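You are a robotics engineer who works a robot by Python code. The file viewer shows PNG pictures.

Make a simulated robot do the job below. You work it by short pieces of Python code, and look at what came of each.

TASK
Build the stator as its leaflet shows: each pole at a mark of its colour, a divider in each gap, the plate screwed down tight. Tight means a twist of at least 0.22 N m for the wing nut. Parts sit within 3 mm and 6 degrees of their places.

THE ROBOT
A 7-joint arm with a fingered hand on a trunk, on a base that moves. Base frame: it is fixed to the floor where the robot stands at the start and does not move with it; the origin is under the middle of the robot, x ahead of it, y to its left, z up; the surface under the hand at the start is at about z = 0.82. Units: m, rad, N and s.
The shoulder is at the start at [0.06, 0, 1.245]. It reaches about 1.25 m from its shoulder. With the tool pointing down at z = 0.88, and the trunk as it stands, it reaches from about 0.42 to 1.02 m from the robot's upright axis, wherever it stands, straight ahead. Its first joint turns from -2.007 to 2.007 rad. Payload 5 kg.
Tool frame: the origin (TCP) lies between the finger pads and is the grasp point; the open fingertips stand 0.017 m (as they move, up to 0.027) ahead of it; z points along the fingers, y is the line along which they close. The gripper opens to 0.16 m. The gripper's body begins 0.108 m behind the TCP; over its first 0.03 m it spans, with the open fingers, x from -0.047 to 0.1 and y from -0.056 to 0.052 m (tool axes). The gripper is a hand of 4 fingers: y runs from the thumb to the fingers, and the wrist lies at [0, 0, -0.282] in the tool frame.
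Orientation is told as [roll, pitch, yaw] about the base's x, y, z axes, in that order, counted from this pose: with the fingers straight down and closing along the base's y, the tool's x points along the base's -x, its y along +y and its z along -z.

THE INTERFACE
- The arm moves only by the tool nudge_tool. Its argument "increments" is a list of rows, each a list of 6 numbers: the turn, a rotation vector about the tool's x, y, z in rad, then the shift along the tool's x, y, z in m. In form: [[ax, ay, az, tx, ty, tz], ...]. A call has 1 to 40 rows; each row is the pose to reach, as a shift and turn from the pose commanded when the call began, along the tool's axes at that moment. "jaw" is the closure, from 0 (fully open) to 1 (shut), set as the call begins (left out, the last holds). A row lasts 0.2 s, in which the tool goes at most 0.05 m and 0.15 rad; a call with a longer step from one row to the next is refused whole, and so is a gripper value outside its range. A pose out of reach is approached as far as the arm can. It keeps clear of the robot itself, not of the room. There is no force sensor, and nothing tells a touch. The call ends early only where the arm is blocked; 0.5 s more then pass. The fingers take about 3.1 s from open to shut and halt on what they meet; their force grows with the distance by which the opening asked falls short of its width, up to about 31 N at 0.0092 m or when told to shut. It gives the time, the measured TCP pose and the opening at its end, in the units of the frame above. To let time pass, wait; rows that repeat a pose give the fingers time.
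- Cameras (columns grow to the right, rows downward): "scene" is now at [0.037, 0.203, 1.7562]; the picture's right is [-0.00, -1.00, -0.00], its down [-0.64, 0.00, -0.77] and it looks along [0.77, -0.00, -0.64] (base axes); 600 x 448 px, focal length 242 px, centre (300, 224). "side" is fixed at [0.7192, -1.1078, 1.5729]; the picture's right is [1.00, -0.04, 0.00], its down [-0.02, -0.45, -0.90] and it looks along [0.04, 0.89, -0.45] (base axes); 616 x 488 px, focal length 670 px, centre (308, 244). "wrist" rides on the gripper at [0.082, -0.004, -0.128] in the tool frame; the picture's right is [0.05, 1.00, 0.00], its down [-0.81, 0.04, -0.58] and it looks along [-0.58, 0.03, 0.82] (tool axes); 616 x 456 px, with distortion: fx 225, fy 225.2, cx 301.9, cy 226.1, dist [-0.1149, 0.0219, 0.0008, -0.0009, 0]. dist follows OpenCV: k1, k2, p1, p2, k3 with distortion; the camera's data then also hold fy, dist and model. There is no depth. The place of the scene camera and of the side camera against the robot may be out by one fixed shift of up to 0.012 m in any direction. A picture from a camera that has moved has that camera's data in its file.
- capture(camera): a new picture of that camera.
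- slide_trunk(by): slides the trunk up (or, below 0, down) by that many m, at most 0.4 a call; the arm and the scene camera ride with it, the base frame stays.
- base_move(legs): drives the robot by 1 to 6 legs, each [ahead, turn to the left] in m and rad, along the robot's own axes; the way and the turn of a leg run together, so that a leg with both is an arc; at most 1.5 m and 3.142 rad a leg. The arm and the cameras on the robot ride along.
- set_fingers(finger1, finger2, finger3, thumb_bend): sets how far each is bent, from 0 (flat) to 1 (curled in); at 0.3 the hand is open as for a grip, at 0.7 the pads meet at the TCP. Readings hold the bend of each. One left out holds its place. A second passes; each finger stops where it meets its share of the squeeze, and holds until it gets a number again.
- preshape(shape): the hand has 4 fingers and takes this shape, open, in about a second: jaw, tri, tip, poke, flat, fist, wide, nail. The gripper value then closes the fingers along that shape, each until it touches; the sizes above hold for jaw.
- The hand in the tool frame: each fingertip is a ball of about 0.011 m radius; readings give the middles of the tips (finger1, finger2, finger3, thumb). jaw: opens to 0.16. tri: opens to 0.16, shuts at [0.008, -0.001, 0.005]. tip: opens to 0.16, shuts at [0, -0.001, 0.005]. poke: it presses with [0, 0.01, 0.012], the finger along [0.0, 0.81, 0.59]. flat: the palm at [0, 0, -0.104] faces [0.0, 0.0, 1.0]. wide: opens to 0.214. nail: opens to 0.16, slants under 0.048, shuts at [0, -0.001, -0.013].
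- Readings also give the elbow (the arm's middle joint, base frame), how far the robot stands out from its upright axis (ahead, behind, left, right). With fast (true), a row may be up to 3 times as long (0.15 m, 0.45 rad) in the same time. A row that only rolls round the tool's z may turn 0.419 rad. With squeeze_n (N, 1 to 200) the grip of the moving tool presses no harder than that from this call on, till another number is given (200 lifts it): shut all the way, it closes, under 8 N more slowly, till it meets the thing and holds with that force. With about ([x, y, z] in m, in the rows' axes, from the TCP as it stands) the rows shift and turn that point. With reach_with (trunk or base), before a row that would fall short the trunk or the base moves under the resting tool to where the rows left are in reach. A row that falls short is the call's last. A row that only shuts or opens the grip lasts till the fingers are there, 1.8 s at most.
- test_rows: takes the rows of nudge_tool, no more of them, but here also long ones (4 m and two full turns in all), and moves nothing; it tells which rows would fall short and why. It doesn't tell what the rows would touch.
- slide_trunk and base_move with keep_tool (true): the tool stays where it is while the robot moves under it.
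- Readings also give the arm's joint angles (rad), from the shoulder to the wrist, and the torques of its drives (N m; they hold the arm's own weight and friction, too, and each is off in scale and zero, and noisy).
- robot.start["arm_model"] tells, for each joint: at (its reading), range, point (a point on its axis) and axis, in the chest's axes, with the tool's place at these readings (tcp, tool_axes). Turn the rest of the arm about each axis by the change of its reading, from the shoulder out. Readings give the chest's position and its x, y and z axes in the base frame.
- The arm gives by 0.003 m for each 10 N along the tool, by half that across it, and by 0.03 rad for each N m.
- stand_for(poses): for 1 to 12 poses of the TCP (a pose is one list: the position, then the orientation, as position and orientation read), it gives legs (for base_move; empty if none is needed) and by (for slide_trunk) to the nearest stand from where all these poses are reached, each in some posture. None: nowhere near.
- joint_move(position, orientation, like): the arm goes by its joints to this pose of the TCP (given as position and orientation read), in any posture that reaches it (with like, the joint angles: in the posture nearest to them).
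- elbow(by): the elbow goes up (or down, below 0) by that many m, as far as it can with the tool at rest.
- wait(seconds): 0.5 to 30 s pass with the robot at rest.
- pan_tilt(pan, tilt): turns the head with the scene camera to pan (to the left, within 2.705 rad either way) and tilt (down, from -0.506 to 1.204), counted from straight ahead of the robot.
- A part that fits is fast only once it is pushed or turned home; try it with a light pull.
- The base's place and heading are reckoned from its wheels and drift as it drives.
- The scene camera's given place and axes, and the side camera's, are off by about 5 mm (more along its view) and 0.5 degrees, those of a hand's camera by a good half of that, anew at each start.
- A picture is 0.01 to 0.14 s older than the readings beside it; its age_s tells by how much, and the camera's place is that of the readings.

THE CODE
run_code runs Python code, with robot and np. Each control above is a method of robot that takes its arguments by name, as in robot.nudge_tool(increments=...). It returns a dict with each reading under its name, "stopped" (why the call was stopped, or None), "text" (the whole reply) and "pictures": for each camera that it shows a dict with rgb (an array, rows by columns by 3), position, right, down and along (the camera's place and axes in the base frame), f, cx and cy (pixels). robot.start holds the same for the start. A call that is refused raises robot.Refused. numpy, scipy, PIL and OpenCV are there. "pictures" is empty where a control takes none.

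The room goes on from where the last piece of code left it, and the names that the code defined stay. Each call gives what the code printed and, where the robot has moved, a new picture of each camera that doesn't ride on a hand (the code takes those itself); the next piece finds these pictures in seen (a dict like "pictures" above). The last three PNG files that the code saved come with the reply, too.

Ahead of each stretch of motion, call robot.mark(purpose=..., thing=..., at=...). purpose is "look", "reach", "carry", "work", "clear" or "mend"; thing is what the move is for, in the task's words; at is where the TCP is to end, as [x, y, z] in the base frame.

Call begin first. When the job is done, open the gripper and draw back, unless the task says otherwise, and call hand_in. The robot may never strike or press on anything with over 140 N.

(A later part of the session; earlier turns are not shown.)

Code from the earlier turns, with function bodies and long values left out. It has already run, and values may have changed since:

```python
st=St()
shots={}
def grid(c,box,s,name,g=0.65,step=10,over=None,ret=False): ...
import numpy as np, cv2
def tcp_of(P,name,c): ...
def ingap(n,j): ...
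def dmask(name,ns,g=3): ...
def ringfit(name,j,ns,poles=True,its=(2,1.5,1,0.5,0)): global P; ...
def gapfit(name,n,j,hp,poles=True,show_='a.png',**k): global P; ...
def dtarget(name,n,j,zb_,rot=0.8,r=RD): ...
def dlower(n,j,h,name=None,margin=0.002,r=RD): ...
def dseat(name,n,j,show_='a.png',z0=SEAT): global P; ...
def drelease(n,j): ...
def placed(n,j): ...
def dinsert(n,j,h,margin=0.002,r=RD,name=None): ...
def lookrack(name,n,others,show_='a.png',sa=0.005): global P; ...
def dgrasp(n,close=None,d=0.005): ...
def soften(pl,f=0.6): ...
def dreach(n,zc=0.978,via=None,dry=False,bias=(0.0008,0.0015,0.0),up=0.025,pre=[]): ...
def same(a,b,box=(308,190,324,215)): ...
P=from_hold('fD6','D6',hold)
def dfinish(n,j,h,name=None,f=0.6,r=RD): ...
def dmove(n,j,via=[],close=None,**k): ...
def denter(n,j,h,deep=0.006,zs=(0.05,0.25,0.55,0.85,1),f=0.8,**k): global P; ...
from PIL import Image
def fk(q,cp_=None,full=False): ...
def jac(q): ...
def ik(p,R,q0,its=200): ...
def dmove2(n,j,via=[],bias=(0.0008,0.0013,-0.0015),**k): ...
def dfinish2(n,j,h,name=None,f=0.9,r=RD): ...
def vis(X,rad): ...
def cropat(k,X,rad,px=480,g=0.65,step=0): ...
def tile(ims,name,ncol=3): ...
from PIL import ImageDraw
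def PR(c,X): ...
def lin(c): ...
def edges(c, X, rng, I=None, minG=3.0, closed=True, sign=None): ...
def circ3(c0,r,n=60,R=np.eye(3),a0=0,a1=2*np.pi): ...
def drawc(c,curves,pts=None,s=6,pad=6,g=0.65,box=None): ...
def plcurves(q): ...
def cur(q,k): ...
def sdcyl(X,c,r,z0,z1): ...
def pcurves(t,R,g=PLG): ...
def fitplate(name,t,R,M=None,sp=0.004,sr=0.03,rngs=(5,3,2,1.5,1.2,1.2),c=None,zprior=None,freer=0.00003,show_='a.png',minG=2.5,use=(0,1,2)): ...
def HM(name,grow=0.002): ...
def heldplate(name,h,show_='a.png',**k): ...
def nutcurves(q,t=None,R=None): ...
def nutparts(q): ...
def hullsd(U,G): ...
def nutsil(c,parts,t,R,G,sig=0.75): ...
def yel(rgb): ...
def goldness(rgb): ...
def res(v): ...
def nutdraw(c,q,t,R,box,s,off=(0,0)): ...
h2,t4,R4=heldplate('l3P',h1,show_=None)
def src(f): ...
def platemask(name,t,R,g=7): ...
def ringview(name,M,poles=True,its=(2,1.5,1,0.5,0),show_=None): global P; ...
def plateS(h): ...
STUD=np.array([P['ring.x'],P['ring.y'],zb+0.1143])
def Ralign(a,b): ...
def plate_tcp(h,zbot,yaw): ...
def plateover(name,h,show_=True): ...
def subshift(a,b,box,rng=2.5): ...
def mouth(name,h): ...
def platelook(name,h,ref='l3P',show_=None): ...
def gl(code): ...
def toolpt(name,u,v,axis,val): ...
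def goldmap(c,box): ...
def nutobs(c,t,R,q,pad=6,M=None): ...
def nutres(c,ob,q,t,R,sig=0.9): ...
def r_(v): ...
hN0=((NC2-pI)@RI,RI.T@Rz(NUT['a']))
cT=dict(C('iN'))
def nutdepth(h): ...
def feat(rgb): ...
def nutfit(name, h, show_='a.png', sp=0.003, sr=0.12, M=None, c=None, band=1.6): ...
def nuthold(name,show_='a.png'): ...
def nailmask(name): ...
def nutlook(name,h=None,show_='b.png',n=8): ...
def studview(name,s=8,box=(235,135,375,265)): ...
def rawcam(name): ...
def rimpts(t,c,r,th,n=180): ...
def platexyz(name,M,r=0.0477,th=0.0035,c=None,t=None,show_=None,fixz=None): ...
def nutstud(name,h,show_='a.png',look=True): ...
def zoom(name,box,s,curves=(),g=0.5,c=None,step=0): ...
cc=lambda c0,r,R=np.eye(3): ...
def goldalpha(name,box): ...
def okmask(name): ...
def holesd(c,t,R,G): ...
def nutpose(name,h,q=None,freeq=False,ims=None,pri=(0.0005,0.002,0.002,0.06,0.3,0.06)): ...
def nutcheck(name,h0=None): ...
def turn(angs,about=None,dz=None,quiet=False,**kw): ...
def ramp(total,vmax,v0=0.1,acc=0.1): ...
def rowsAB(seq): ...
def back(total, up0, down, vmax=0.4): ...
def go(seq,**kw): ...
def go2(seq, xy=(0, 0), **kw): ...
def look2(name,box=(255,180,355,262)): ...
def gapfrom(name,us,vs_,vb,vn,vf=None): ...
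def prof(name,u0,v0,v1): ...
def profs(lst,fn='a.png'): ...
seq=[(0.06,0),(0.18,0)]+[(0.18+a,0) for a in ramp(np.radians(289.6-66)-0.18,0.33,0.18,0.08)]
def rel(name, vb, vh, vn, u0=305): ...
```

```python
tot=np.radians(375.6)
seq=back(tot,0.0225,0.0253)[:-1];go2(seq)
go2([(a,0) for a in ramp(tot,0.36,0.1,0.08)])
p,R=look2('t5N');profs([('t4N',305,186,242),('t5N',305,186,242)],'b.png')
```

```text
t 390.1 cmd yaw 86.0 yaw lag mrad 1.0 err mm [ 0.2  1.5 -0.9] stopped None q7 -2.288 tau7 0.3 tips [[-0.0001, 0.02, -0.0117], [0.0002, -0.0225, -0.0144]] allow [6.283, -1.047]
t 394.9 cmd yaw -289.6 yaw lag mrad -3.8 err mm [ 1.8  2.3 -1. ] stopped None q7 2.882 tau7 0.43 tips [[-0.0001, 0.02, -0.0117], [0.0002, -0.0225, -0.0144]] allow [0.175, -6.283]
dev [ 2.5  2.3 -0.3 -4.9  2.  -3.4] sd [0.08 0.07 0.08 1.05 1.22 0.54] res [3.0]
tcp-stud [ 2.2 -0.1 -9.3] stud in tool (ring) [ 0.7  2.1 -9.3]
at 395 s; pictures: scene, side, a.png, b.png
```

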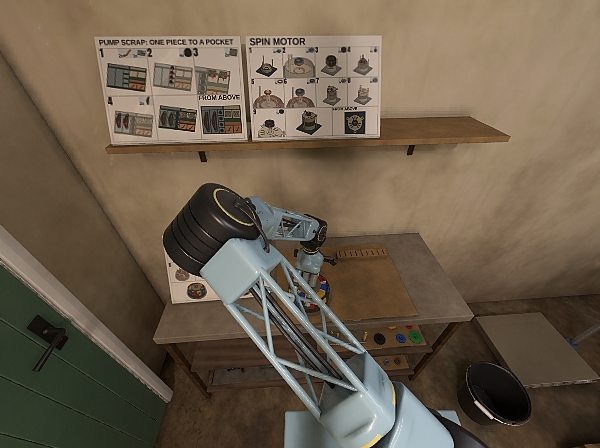

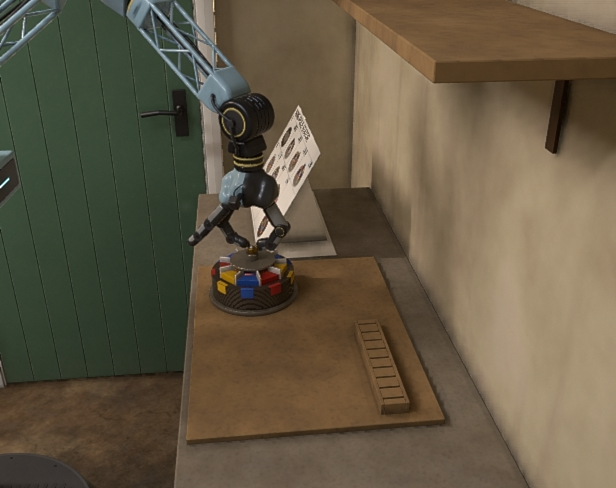

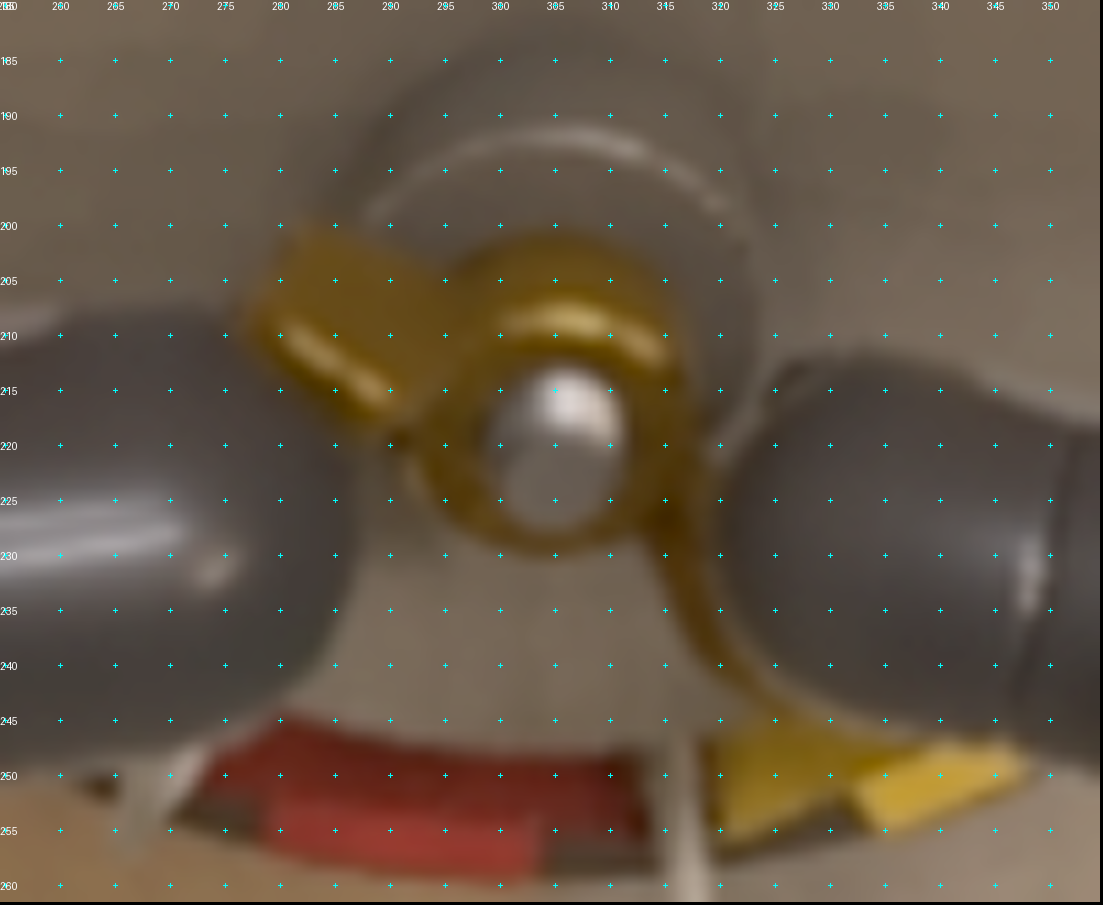

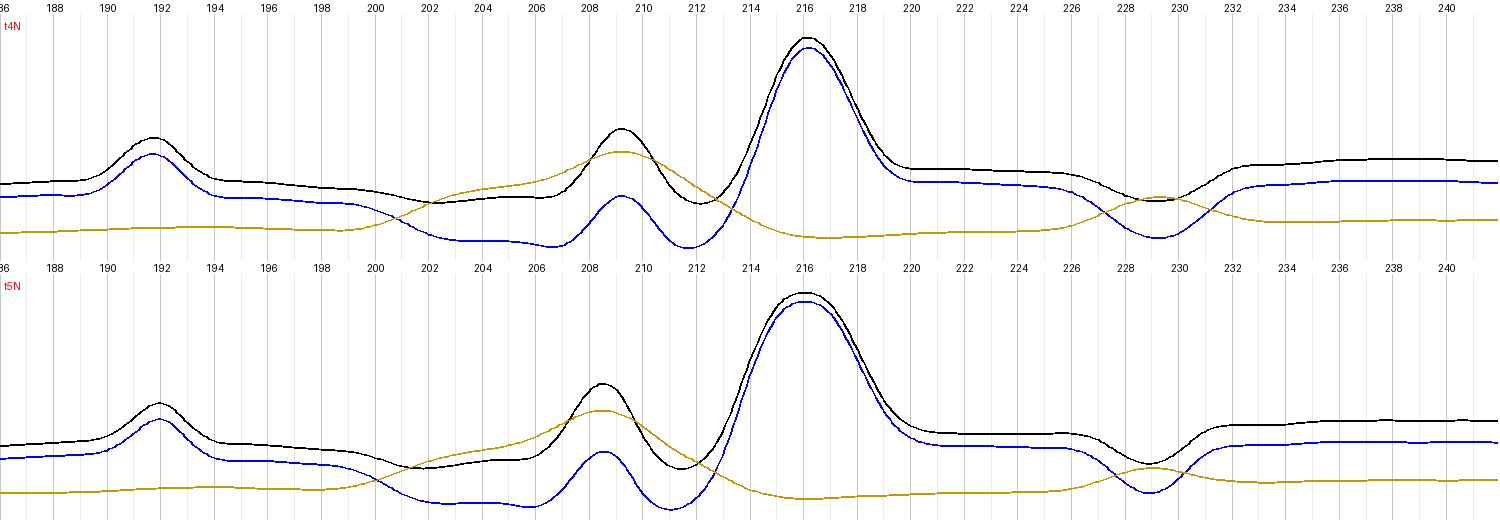

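```python
profs([('iN',304.3,198,254),('l3P',303.5,186,242),('t1N',304.3,190,246),('e2N',304,180,236)],'a.png')
# nut on the board: where does the model put its base edge
for r_ in (0.0088,0.009,0.0092): print('iN base edge row',r_,np.round(PR(cT,hN0[0]+[r_,0,-0.0003])[0,1],2),'hub bevel',np.round(PR(cT,hN0[0]+[0.0086,0,-0.0095])[0,1],2),'hole centre',np.round(PR(cT,hN0[0]+[0,0,-0.0095])[0],2))
top_=h2[0]+h2[1][:,2]*0.01405;print('l3P hole centre',np.round(PR(cT,top_)[0],2),'edge row',[np.round(PR(cT,top_+[r_,0,0])[0,1],2) for r_ in (0.013,0.0134,0.0138)])
tile([np.array(grid(shots[k],(238,238,268,262),24,None,step=0,ret=True)) for k in ('side_t4N','side_t5N')],'c.png',2)
```

```text
iN base edge row 0.0088 206.28 hub bevel 214.1 hole centre [304.06 225.36]
iN base edge row 0.009 206.02 hub bevel 214.1 hole centre [304.06 225.36]
iN base edge row 0.0092 205.75 hub bevel 214.1 hole centre [304.06 225.36]
l3P hole centre [303.34 214.7 ] edge row [np.float64(197.81), np.float64(197.26), np.float64(196.71)]
at 395 s; pictures: a.png, c.png
```

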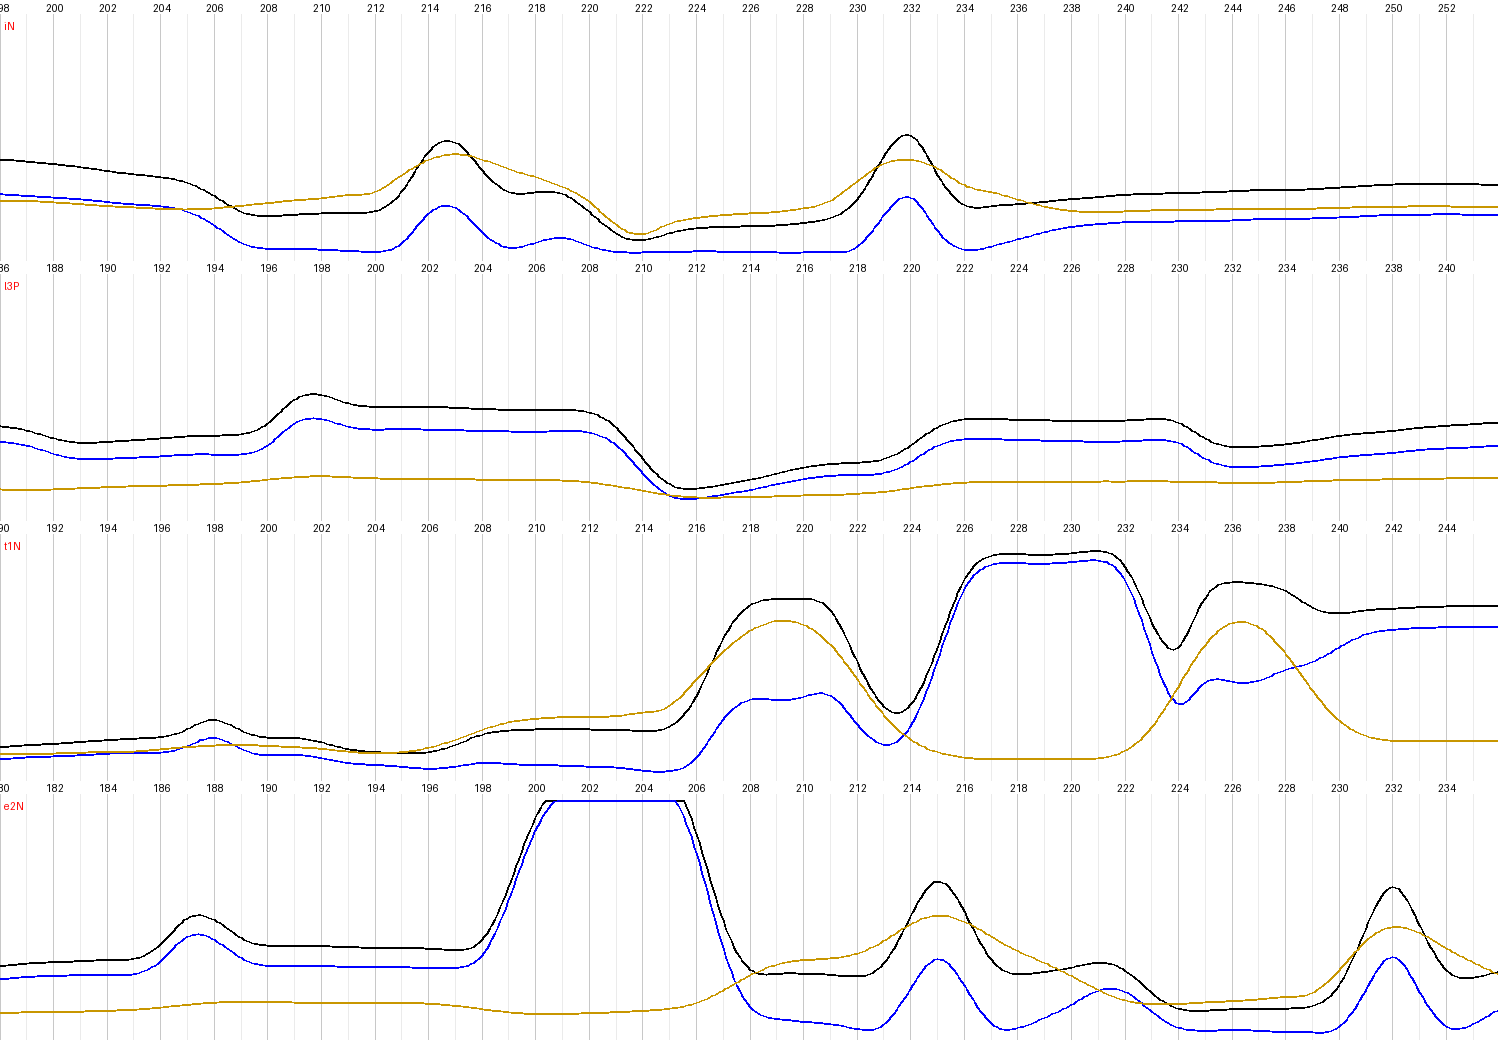

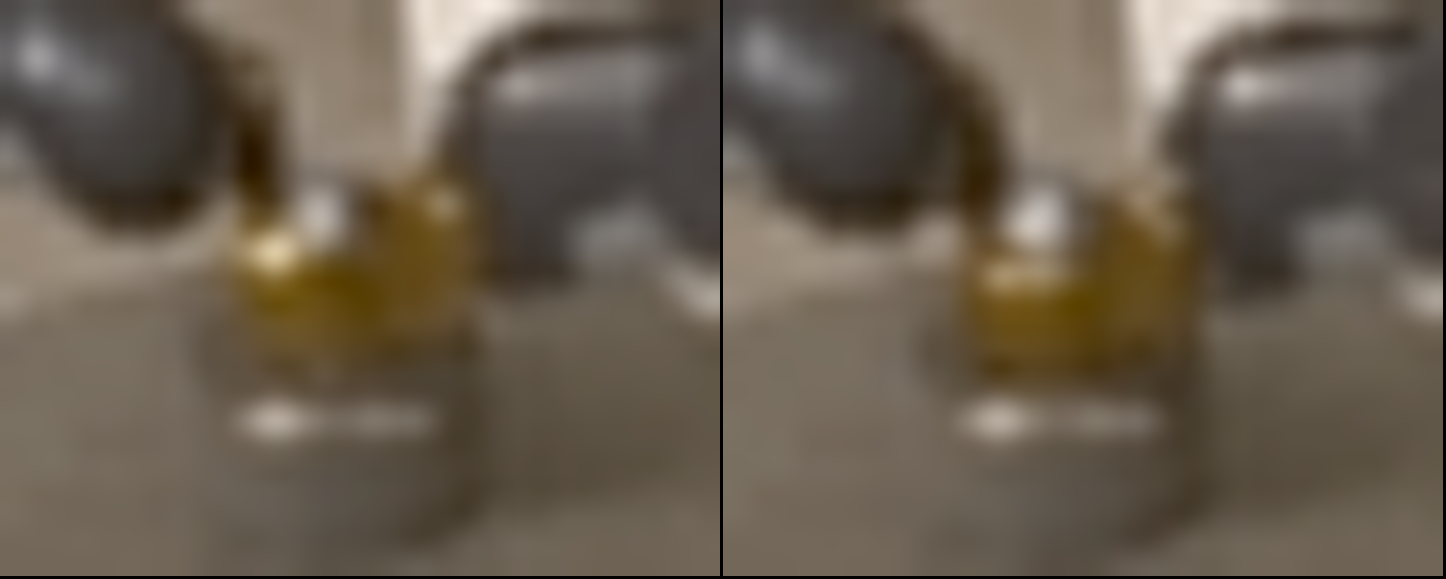

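```python
import inspect
print(st.p, np.degrees(st.yaw), st.R)
print(st.last['text'])
```

```text
[0.6512 0.1603 0.9409] -289.59689674602 [[-0.3354 -0.9421  0.    ]
 [-0.9421  0.3354  0.    ]
 [ 0.      0.     -1.    ]]
time_s: 394.9
position: [0.653, 0.1626, 0.9399]
orientation: [0.0, -0.004, 1.225]
opening: 0.0191
shape: nail
bend: [0.02, 0.71, 0.01, 0.56]
fingertips: [[0.0301, 0.1225, -0.0131], [-0.0001, 0.02, -0.0117], [-0.0298, 0.1248, -0.0159], [0.0002, -0.0225, -0.0144]]
joint angles: [-0.984, 0.986, -0.976, 1.941, 1.11, 0.883, 2.882]
joint torques: [-1.58, -37.42, -15.25, -4.0, 0.25, -0.35, 0.43]
elbow: [0.326, 0.3398, 1.4986]
joints allow a turn about the tool's z of: [0.175, -6.283]
trunk travel left (down, up): [-0.6, 0.39]
robot x, y, heading: [-0.0021, 0.002, -0.002]
stands out: [0.742, 0.31, 0.434, 0.35]
chest position: [0.0003, 0.0002, 1.2453]
chest axes: [[1.0, -0.0001, -0.0001], [0.0001, 1.0, -0.0001], [0.0001, 0.0001, 1.0]]
head pan, tilt: [-0.002, 0.698]
at 395 s; pictures: none, as the robot has not moved
```

```python
p_,R_=look2('c0')
Image.fromarray(np.clip(shots['c0']['rgb'],0,255).astype(np.uint8)).resize((1232,912),Image.BICUBIC).save('b.png')
Image.fromarray(np.clip(shots['side_c0']['rgb'],0,255).astype(np.uint8)).resize((1232,976),Image.BICUBIC).save('c.png')
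```

```text
dev [ 2.5  2.4 -0.3 -5.5  1.6 -3.4] sd [0.08 0.07 0.08 1.08 1.21 0.55] res [3.0]
tcp-stud [ 2.2 -0.  -9.3] stud in tool (ring) [ 0.8  2.  -9.3]
at 395 s; pictures: a.png, b.png, c.png
```

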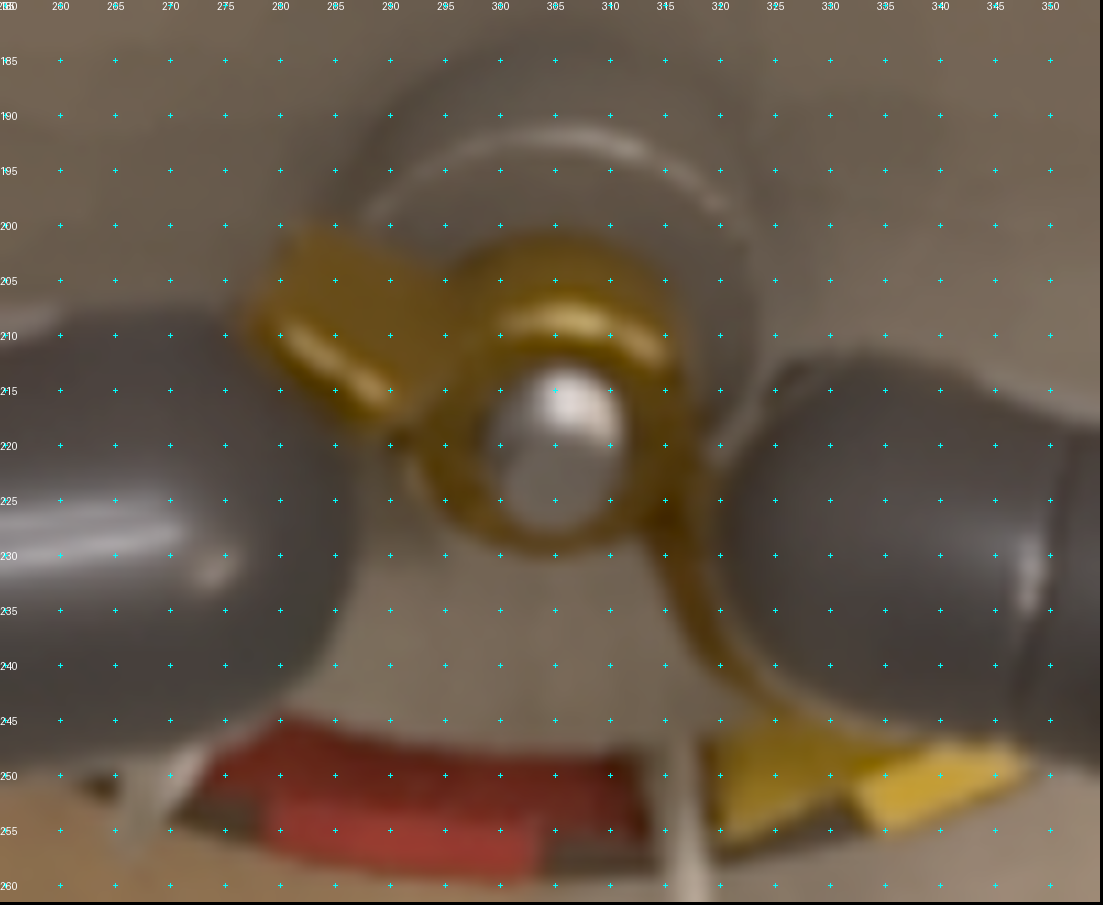

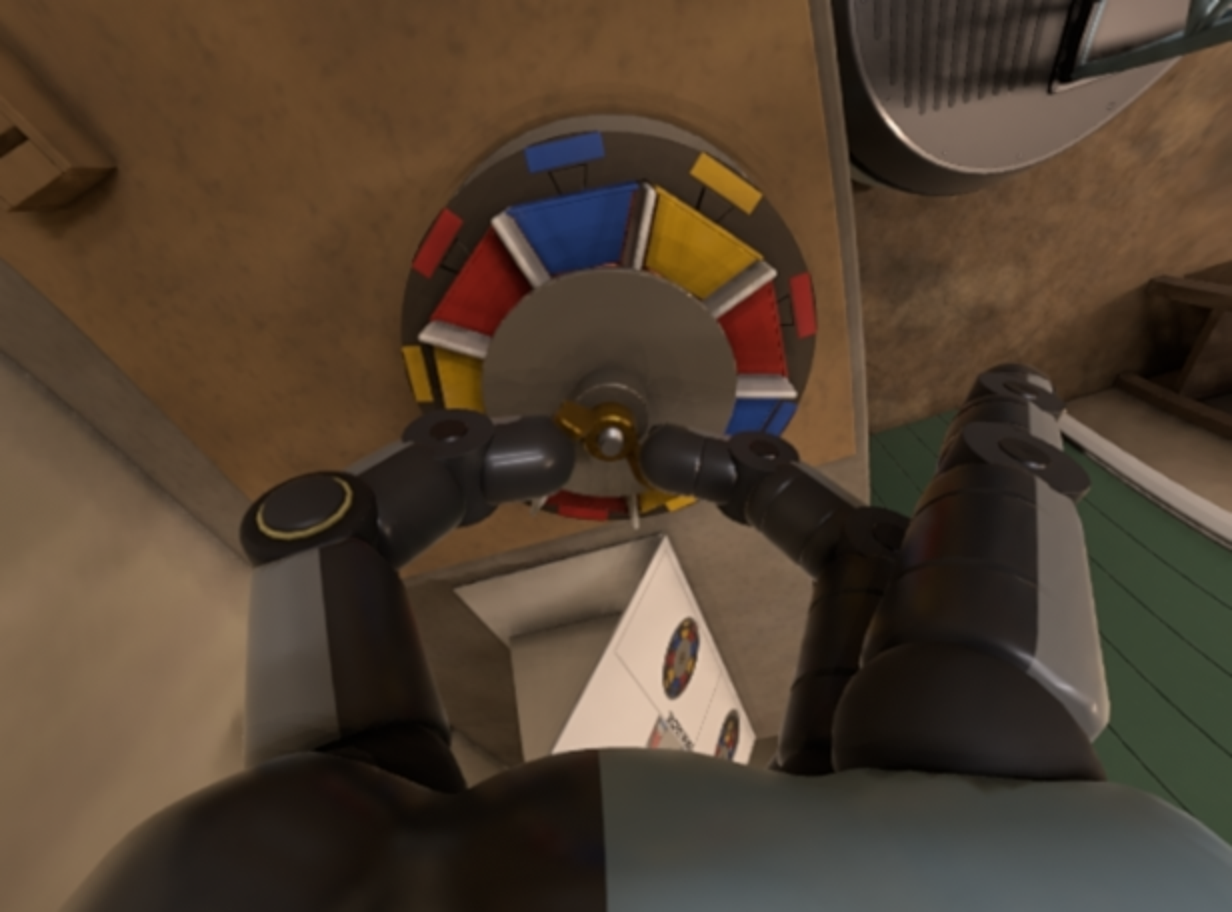

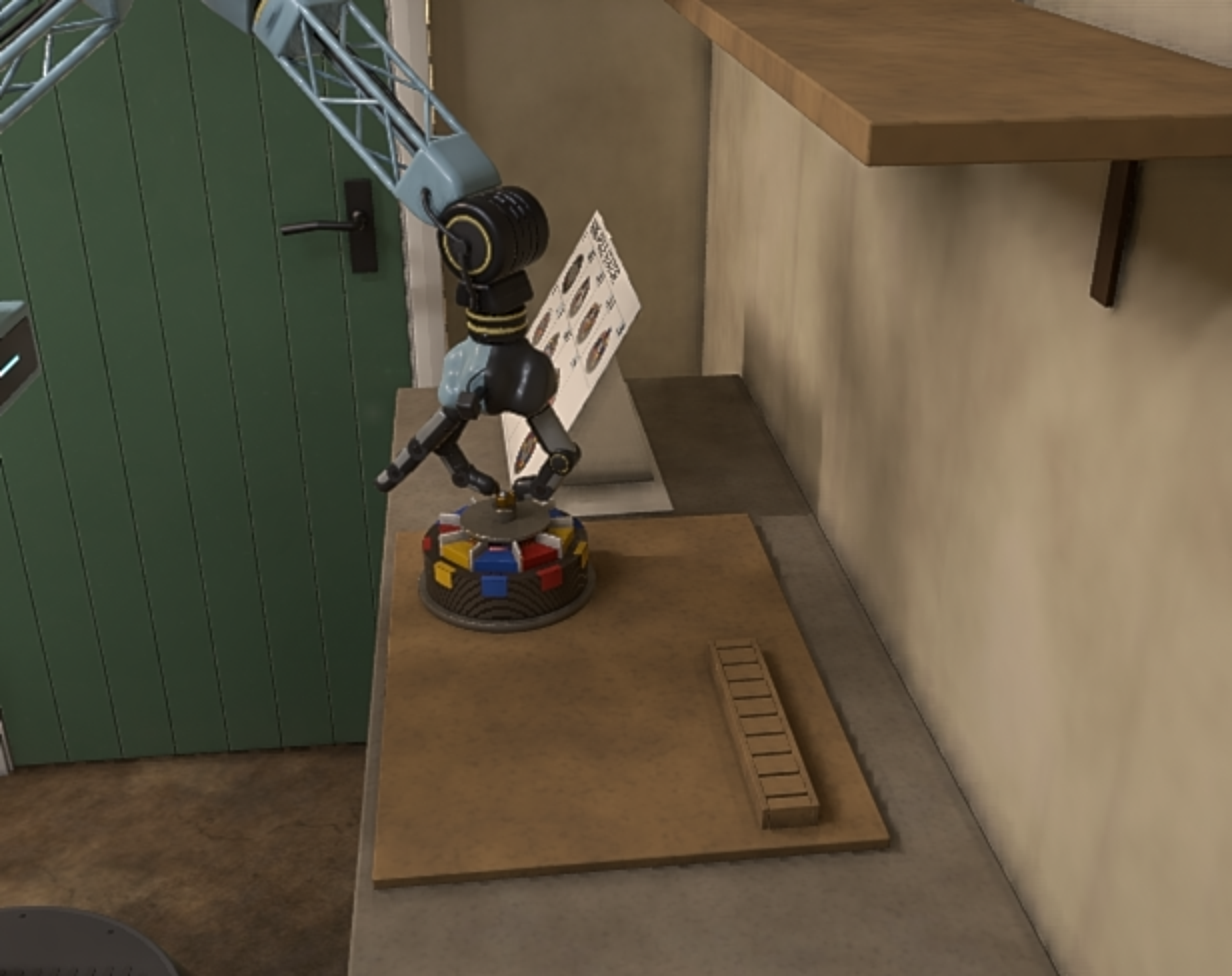

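```python
robot.mark(purpose='work',thing='wing nut',at=[0.6515,0.1627,0.937])
tot=np.radians(375.6); seq=back(tot,0.0225,0.026); print(len(seq),np.round(seq[-1],4))
r=go2(seq)
p_,R_=look2('c1')
```

```text
24 [-6.5555 -0.0035]
t 400.1 cmd yaw 86.0 yaw lag mrad -3.0 err mm [ 2.2  0.6 -2.1] stopped None q7 -2.306 tau7 0.34 tips [[-0.0001, 0.02, -0.0117], [0.0002, -0.0225, -0.0144]] allow [6.283, -1.047]
dev [ 2.7  1.1 -1.3 -7.1  3.  -2.4] sd [0.08 0.05 0.07 0.93 1.18 0.5 ] res [2.9]
tcp-stud [  2.6  -1.  -13.7] stud in tool (ring) [ -0.7   2.7 -13.7]
at 400 s; pictures: scene, side, a.png
```

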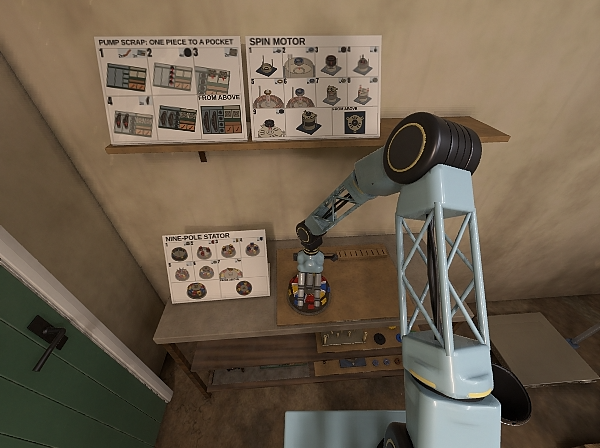

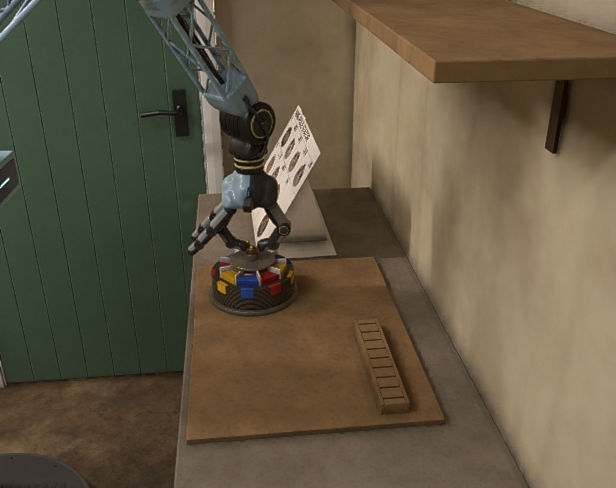

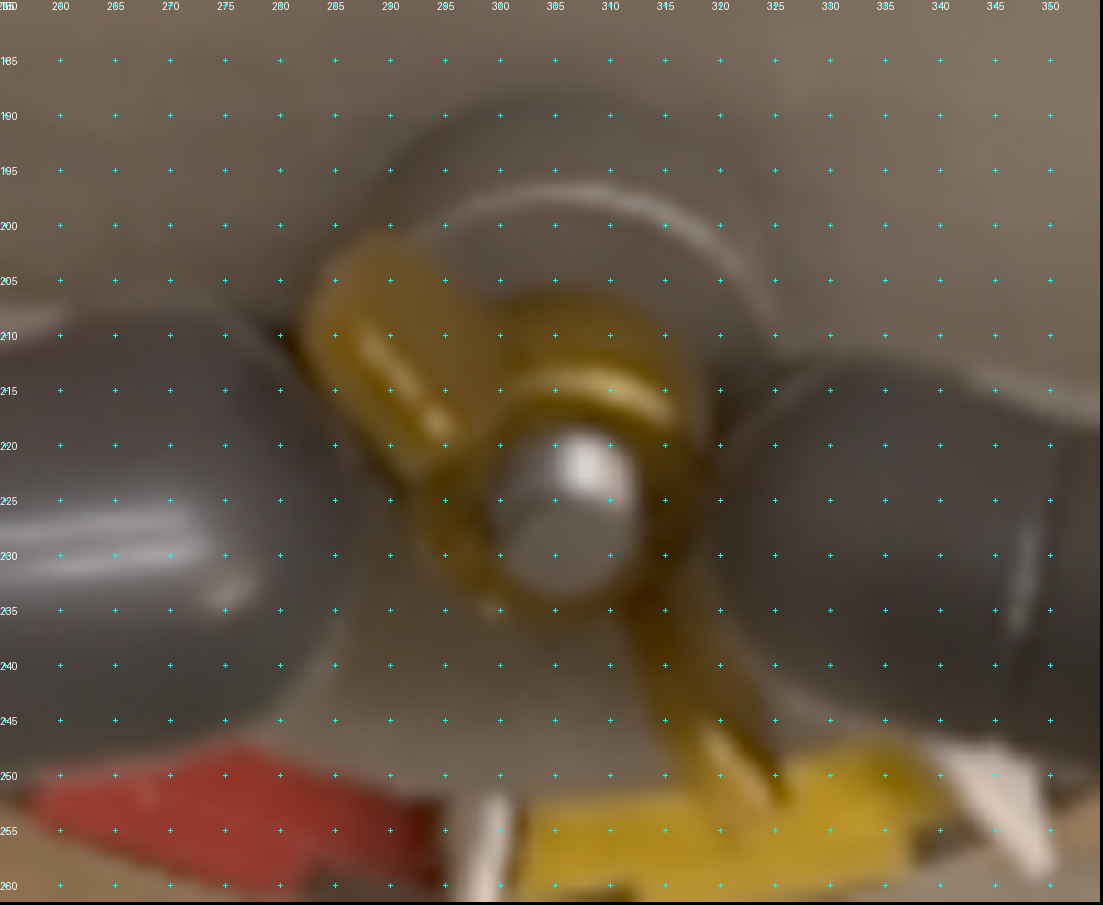

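```python
r=go2([(a,0) for a in ramp(np.radians(285),0.36,0.1,0.08)])
p_,R_=look2('c2')
profs([('c1',305,186,242),('c2',305,186,242)],'b.png')
```

```text
t 404.0 cmd yaw -199.0 yaw lag mrad -3.0 err mm [ 0.7  0.4 -1. ] stopped None q7 1.461 tau7 0.41 tips [[0.0003, 0.0206, -0.0116], [0.0003, -0.0227, -0.0143]] allow [1.745, -6.109]
dev [ 0.4  1.6 -0.9 -0.9 -2.9 -5.3] sd [0.07 0.09 0.09 1.26 1.13 0.65] res [3.0]
tcp-stud [  0.4   1.3 -13.4] stud in tool (ring) [  0.1   1.3 -13.4]
at 404 s; pictures: scene, side, a.png, b.png
```

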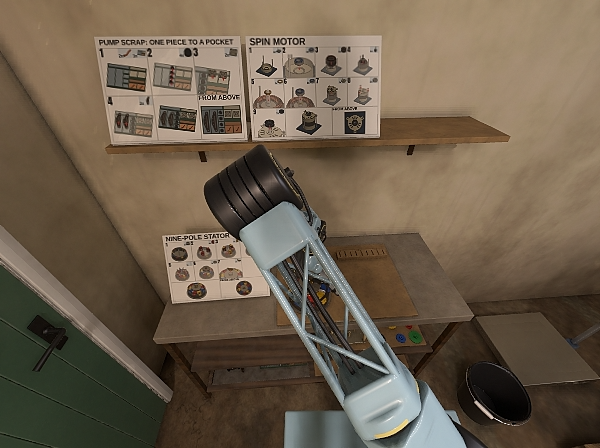

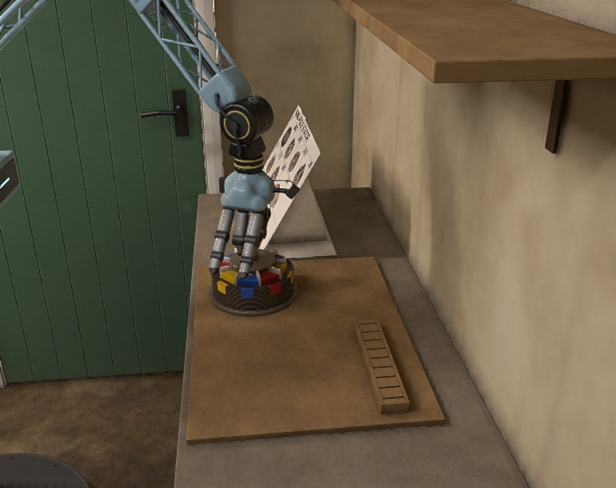

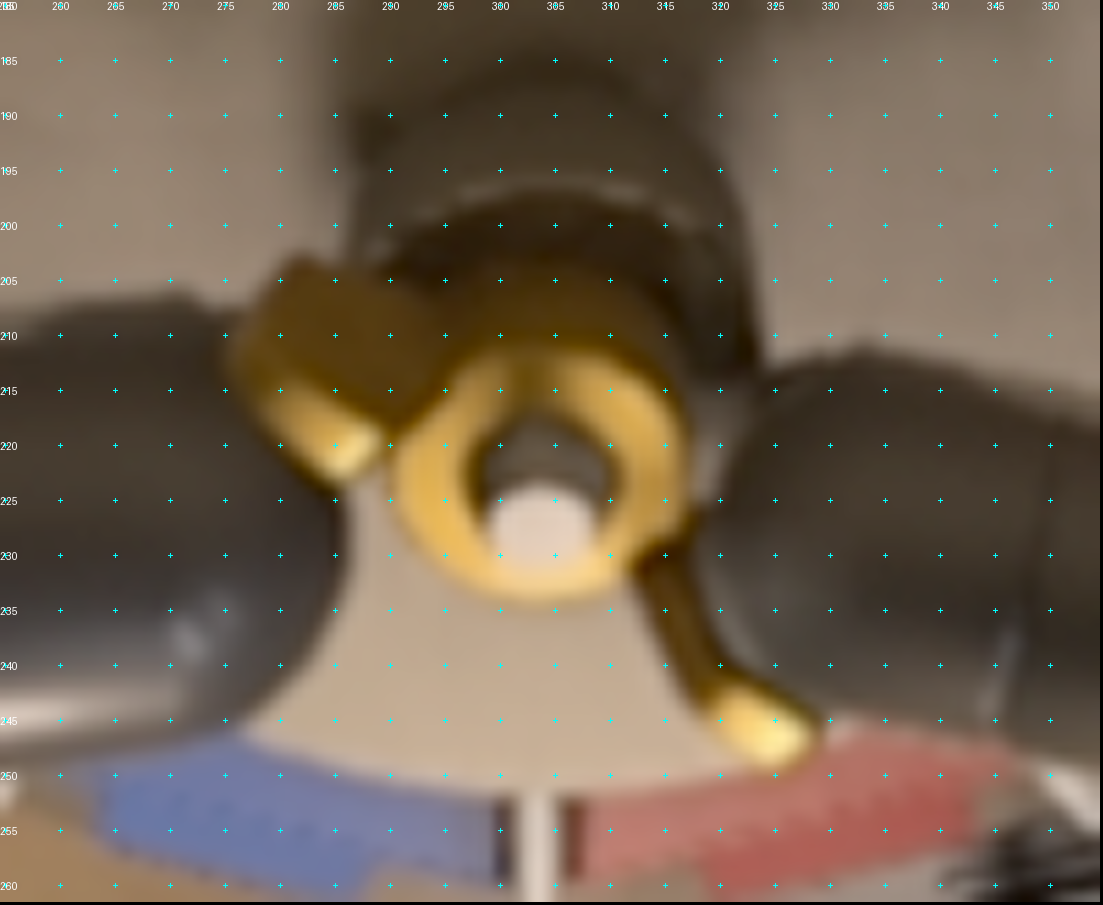

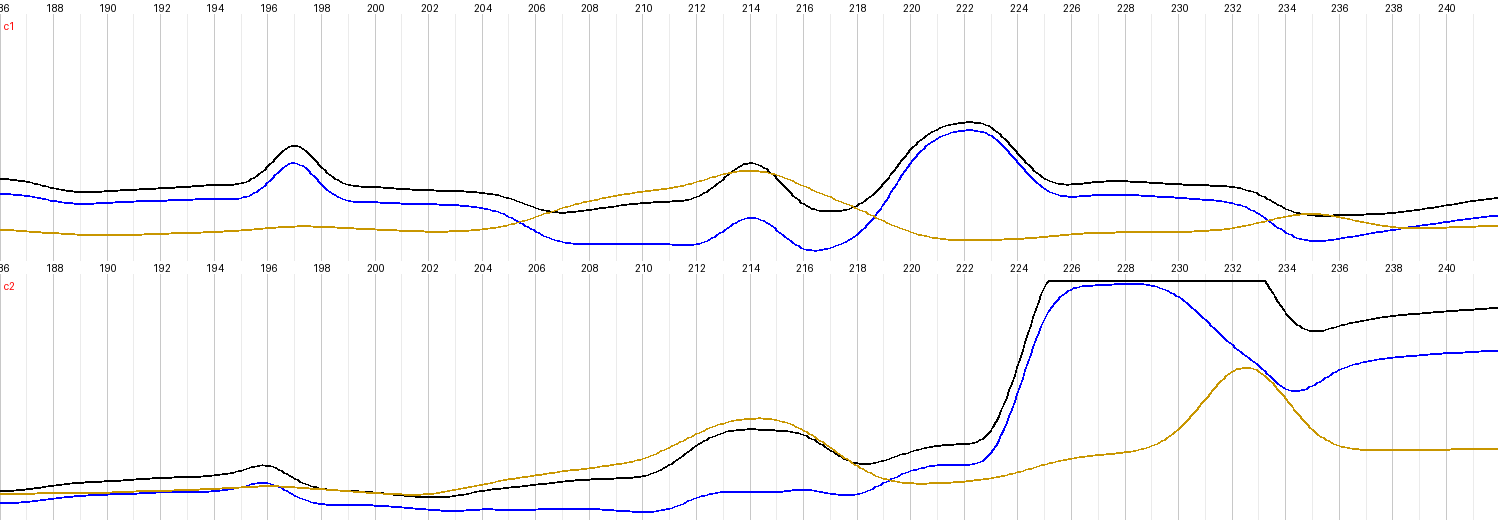

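```python
def step(deg,vmax=0.25):
    r=go2([(a,0) for a in ramp(np.radians(deg),vmax,0.1,0.08)])
    f=np.array(r['fingertips'])
    return r,r['joint torques'][6],f[1],f[3]
r,t7,f2,th=step(45.3)
if t7<0.55 and f2[0]<0.0012 and f2[1]<0.0215 and th[0]>-0.0008:
    r,t7,f2,th=step(45.3)
p_,R_=look2('c3')
profs([('c0',305,186,242),('c1',305,186,242),('c3',305,186,242)],'b.png')
```

```text
t 405.5 cmd yaw -244.3 yaw lag mrad -2.4 err mm [ 0.7  1.3 -0.7] stopped None q7 2.159 tau7 0.32 tips [[0.0003, 0.0214, -0.0114], [0.0003, -0.0221, -0.0142]] allow [1.047, -6.283]
t 406.9 cmd yaw -289.6 yaw lag mrad 8.2 err mm [ 1.8  2.1 -0.6] stopped None q7 2.864 tau7 0.64 tips [[-0.0004, 0.0201, -0.0112], [0.0002, -0.0233, -0.015]] allow [0.175, -6.283]
dev [ 2.2  2.6 -0.3 -8.   1.5  6.2] sd [0.07 0.06 0.07 0.99 1.07 0.5 ] res [2.9]
tcp-stud [  1.8   0.2 -12.8] stud in tool (ring) [  0.9   1.7 -12.8]
at 407 s; pictures: scene, side, a.png, b.png
```

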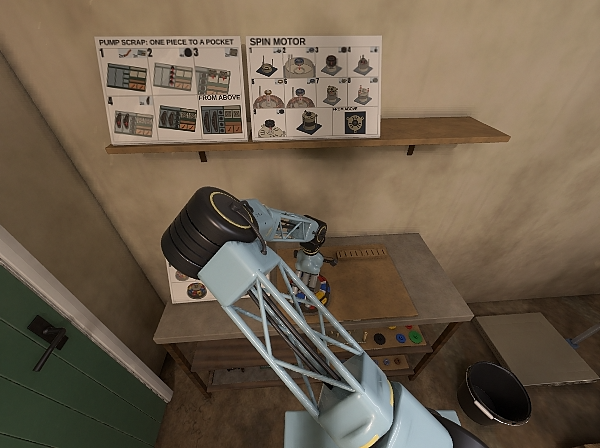

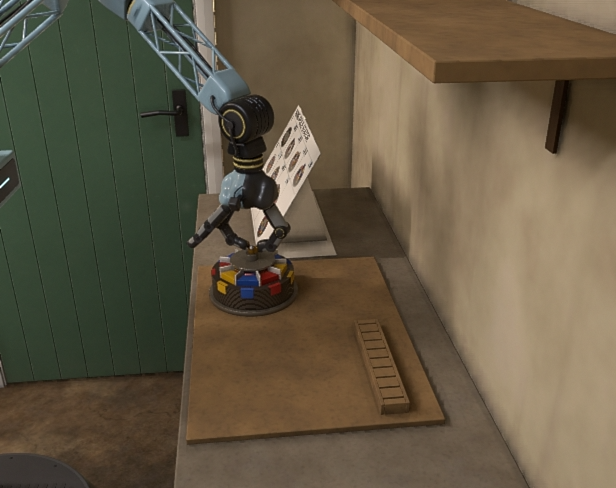

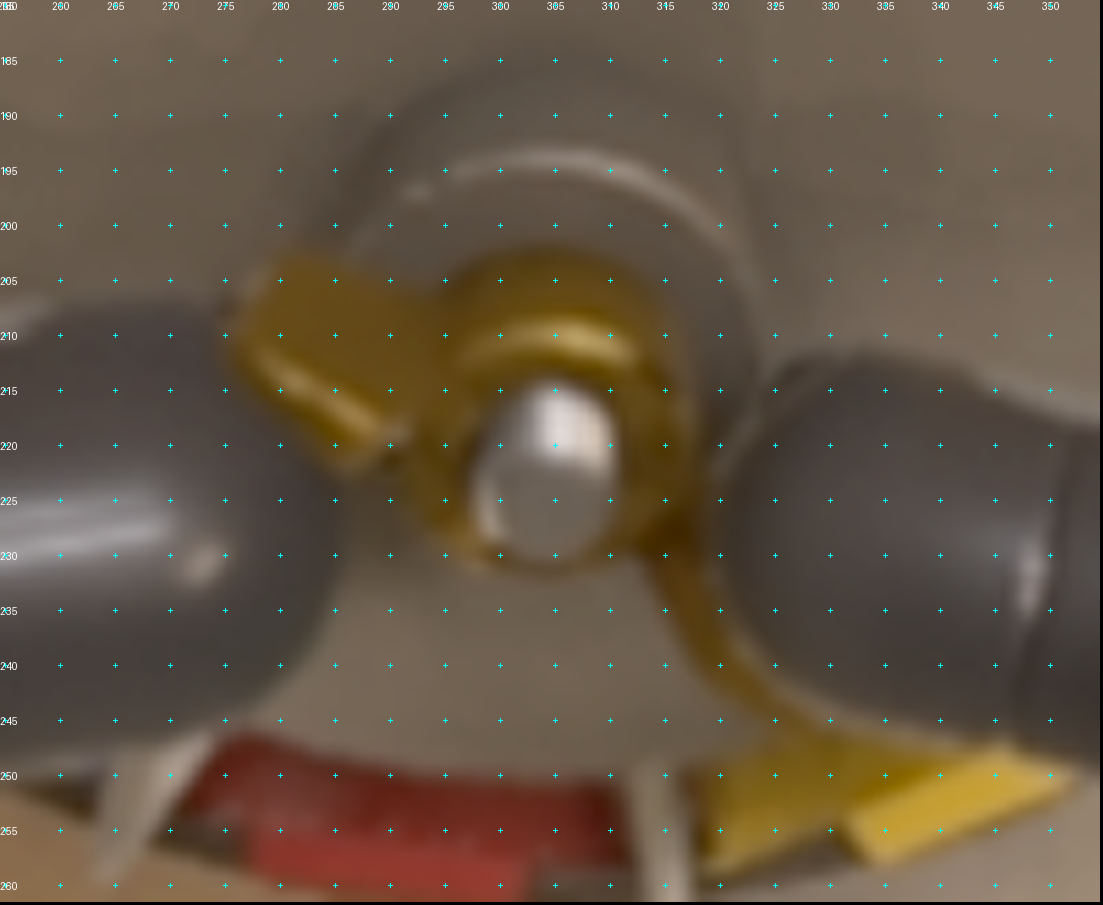

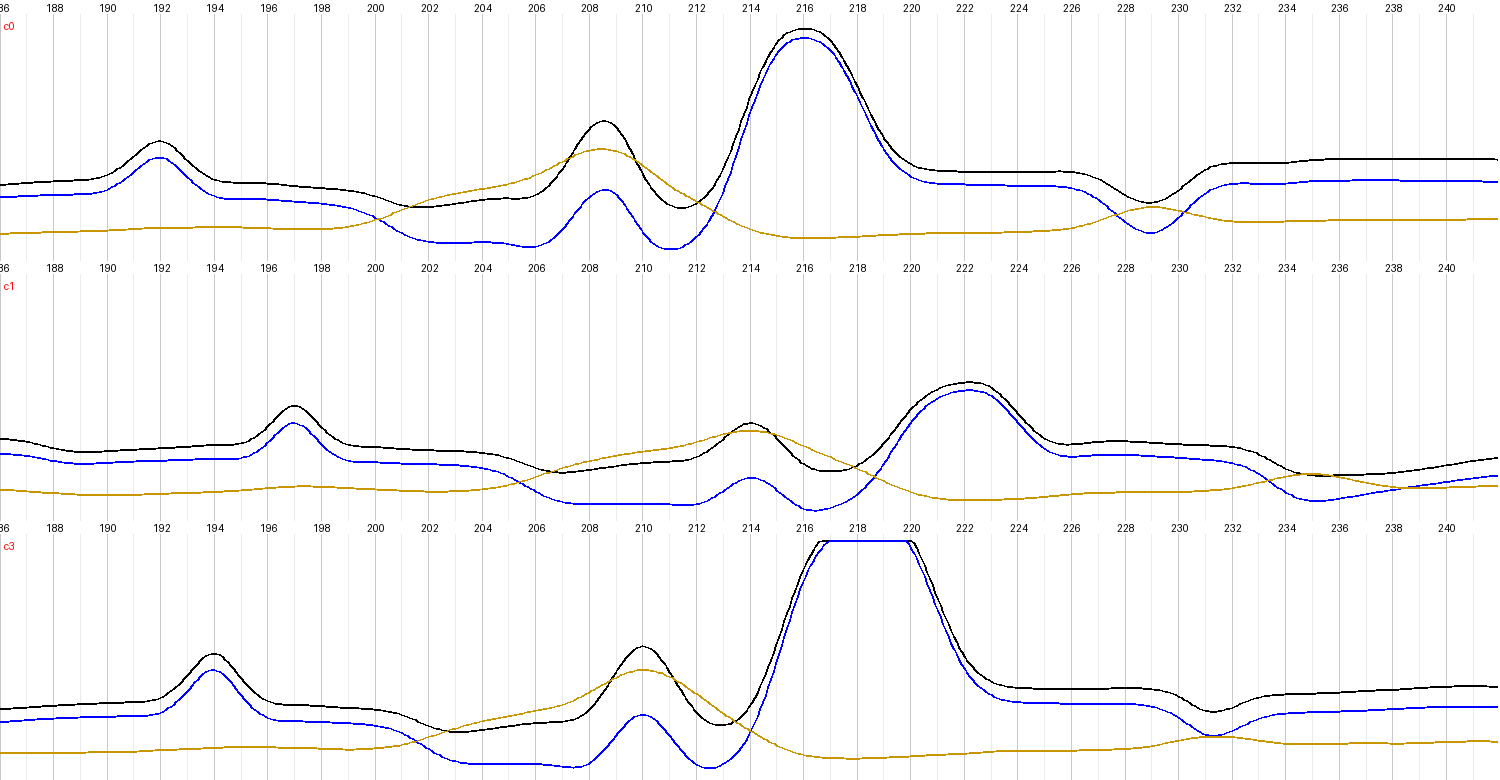

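```python
T=[]
for i in range(12):
    c=robot.capture(camera='wrist')
    if i==0: print(c['text'])
    if 'joint torques' in c: T.append(c['joint torques'])
if T: print(np.round(np.mean(T,0),2),np.round(np.std(T,0),2))
rel('c0',191.95,208.55,200.2);rel('c1',197.0,214.05,205.3);rel('c3',194.0,210.0,201.7)
print(st.last['text'])
tile([zoom('side_c0',(215,225,290,285),10,g=0.7),zoom('side_c3',(215,225,290,285),10,g=0.7)],'a.png',2)
```

```text
taken
c0 hub bevel above boss 12.42 base above boss 1.99
c1 hub bevel above boss 12.23 base above boss 1.87
c3 hub bevel above boss 11.15 base above boss 1.04
time_s: 406.9
position: [0.653, 0.1624, 0.9368]
orientation: [-0.001, 0.0, 1.237]
opening: 0.0192
shape: nail
bend: [0.02, 0.71, 0.01, 0.56]
fingertips: [[0.0301, 0.1225, -0.0131], [-0.0004, 0.0201, -0.0112], [-0.0298, 0.1248, -0.0159], [0.0002, -0.0233, -0.015]]
joint angles: [-0.991, 1.002, -0.984, 1.941, 1.126, 0.888, 2.864]
joint torques: [0.98, -35.82, -15.09, -2.22, -0.33, -0.38, 0.64]
elbow: [0.328, 0.3431, 1.4965]
joints allow a turn about the tool's z of: [0.175, -6.283]
trunk travel left (down, up): [-0.6, 0.39]
robot x, y, heading: [-0.0021, 0.002, -0.002]
stands out: [0.742, 0.31, 0.44, 0.35]
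chest position: [0.0004, 0.0005, 1.2455]
chest axes: [[1.0, -0.0001, -0.0001], [0.0001, 1.0, -0.0004], [0.0001, 0.0004, 1.0]]
head pan, tilt: [-0.002, 0.7]
at 407 s; pictures: a.png
```

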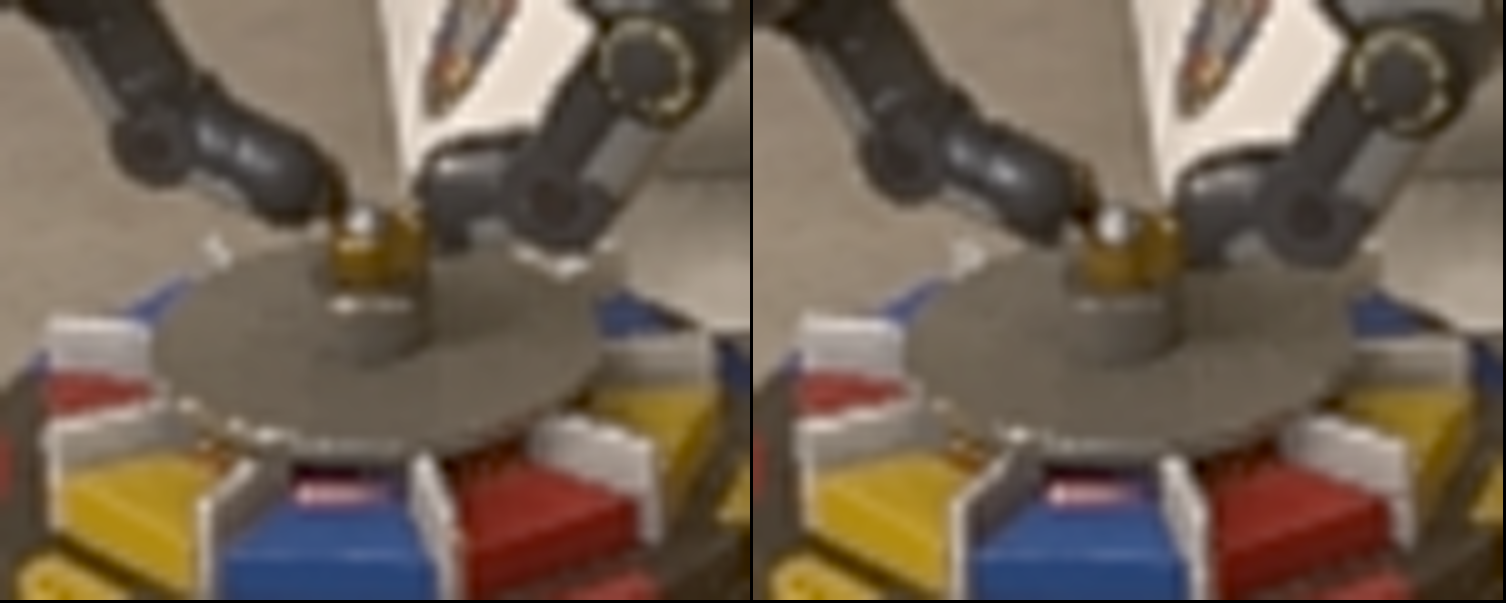

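```python
def hold(n=4):
    T=[];Y=[]
    for i in range(n):
        r=robot.wait(seconds=0.5);st.last=r
        T.append(r['joint torques'][6]);Y.append(((r['orientation'][2]-st.yaw+np.pi)%(2*np.pi)-np.pi)*1e3)
    print('tau7',T,'mean',round(np.mean(T),3),'lag',np.round(Y,1),'tips',r['fingertips'][1::2],'q7',r['joint angles'][6],'t',r['time_s'])
    return np.mean(T)
hold(3)
```

```text
tau7 [0.75, 0.83, 0.66] mean 0.747 lag [8.2 8.2 8.2] tips [[0.0001, 0.0217, -0.0124], [0.0002, -0.0233, -0.015]] q7 2.864 t 408.4
at 408 s; pictures: scene, side
```

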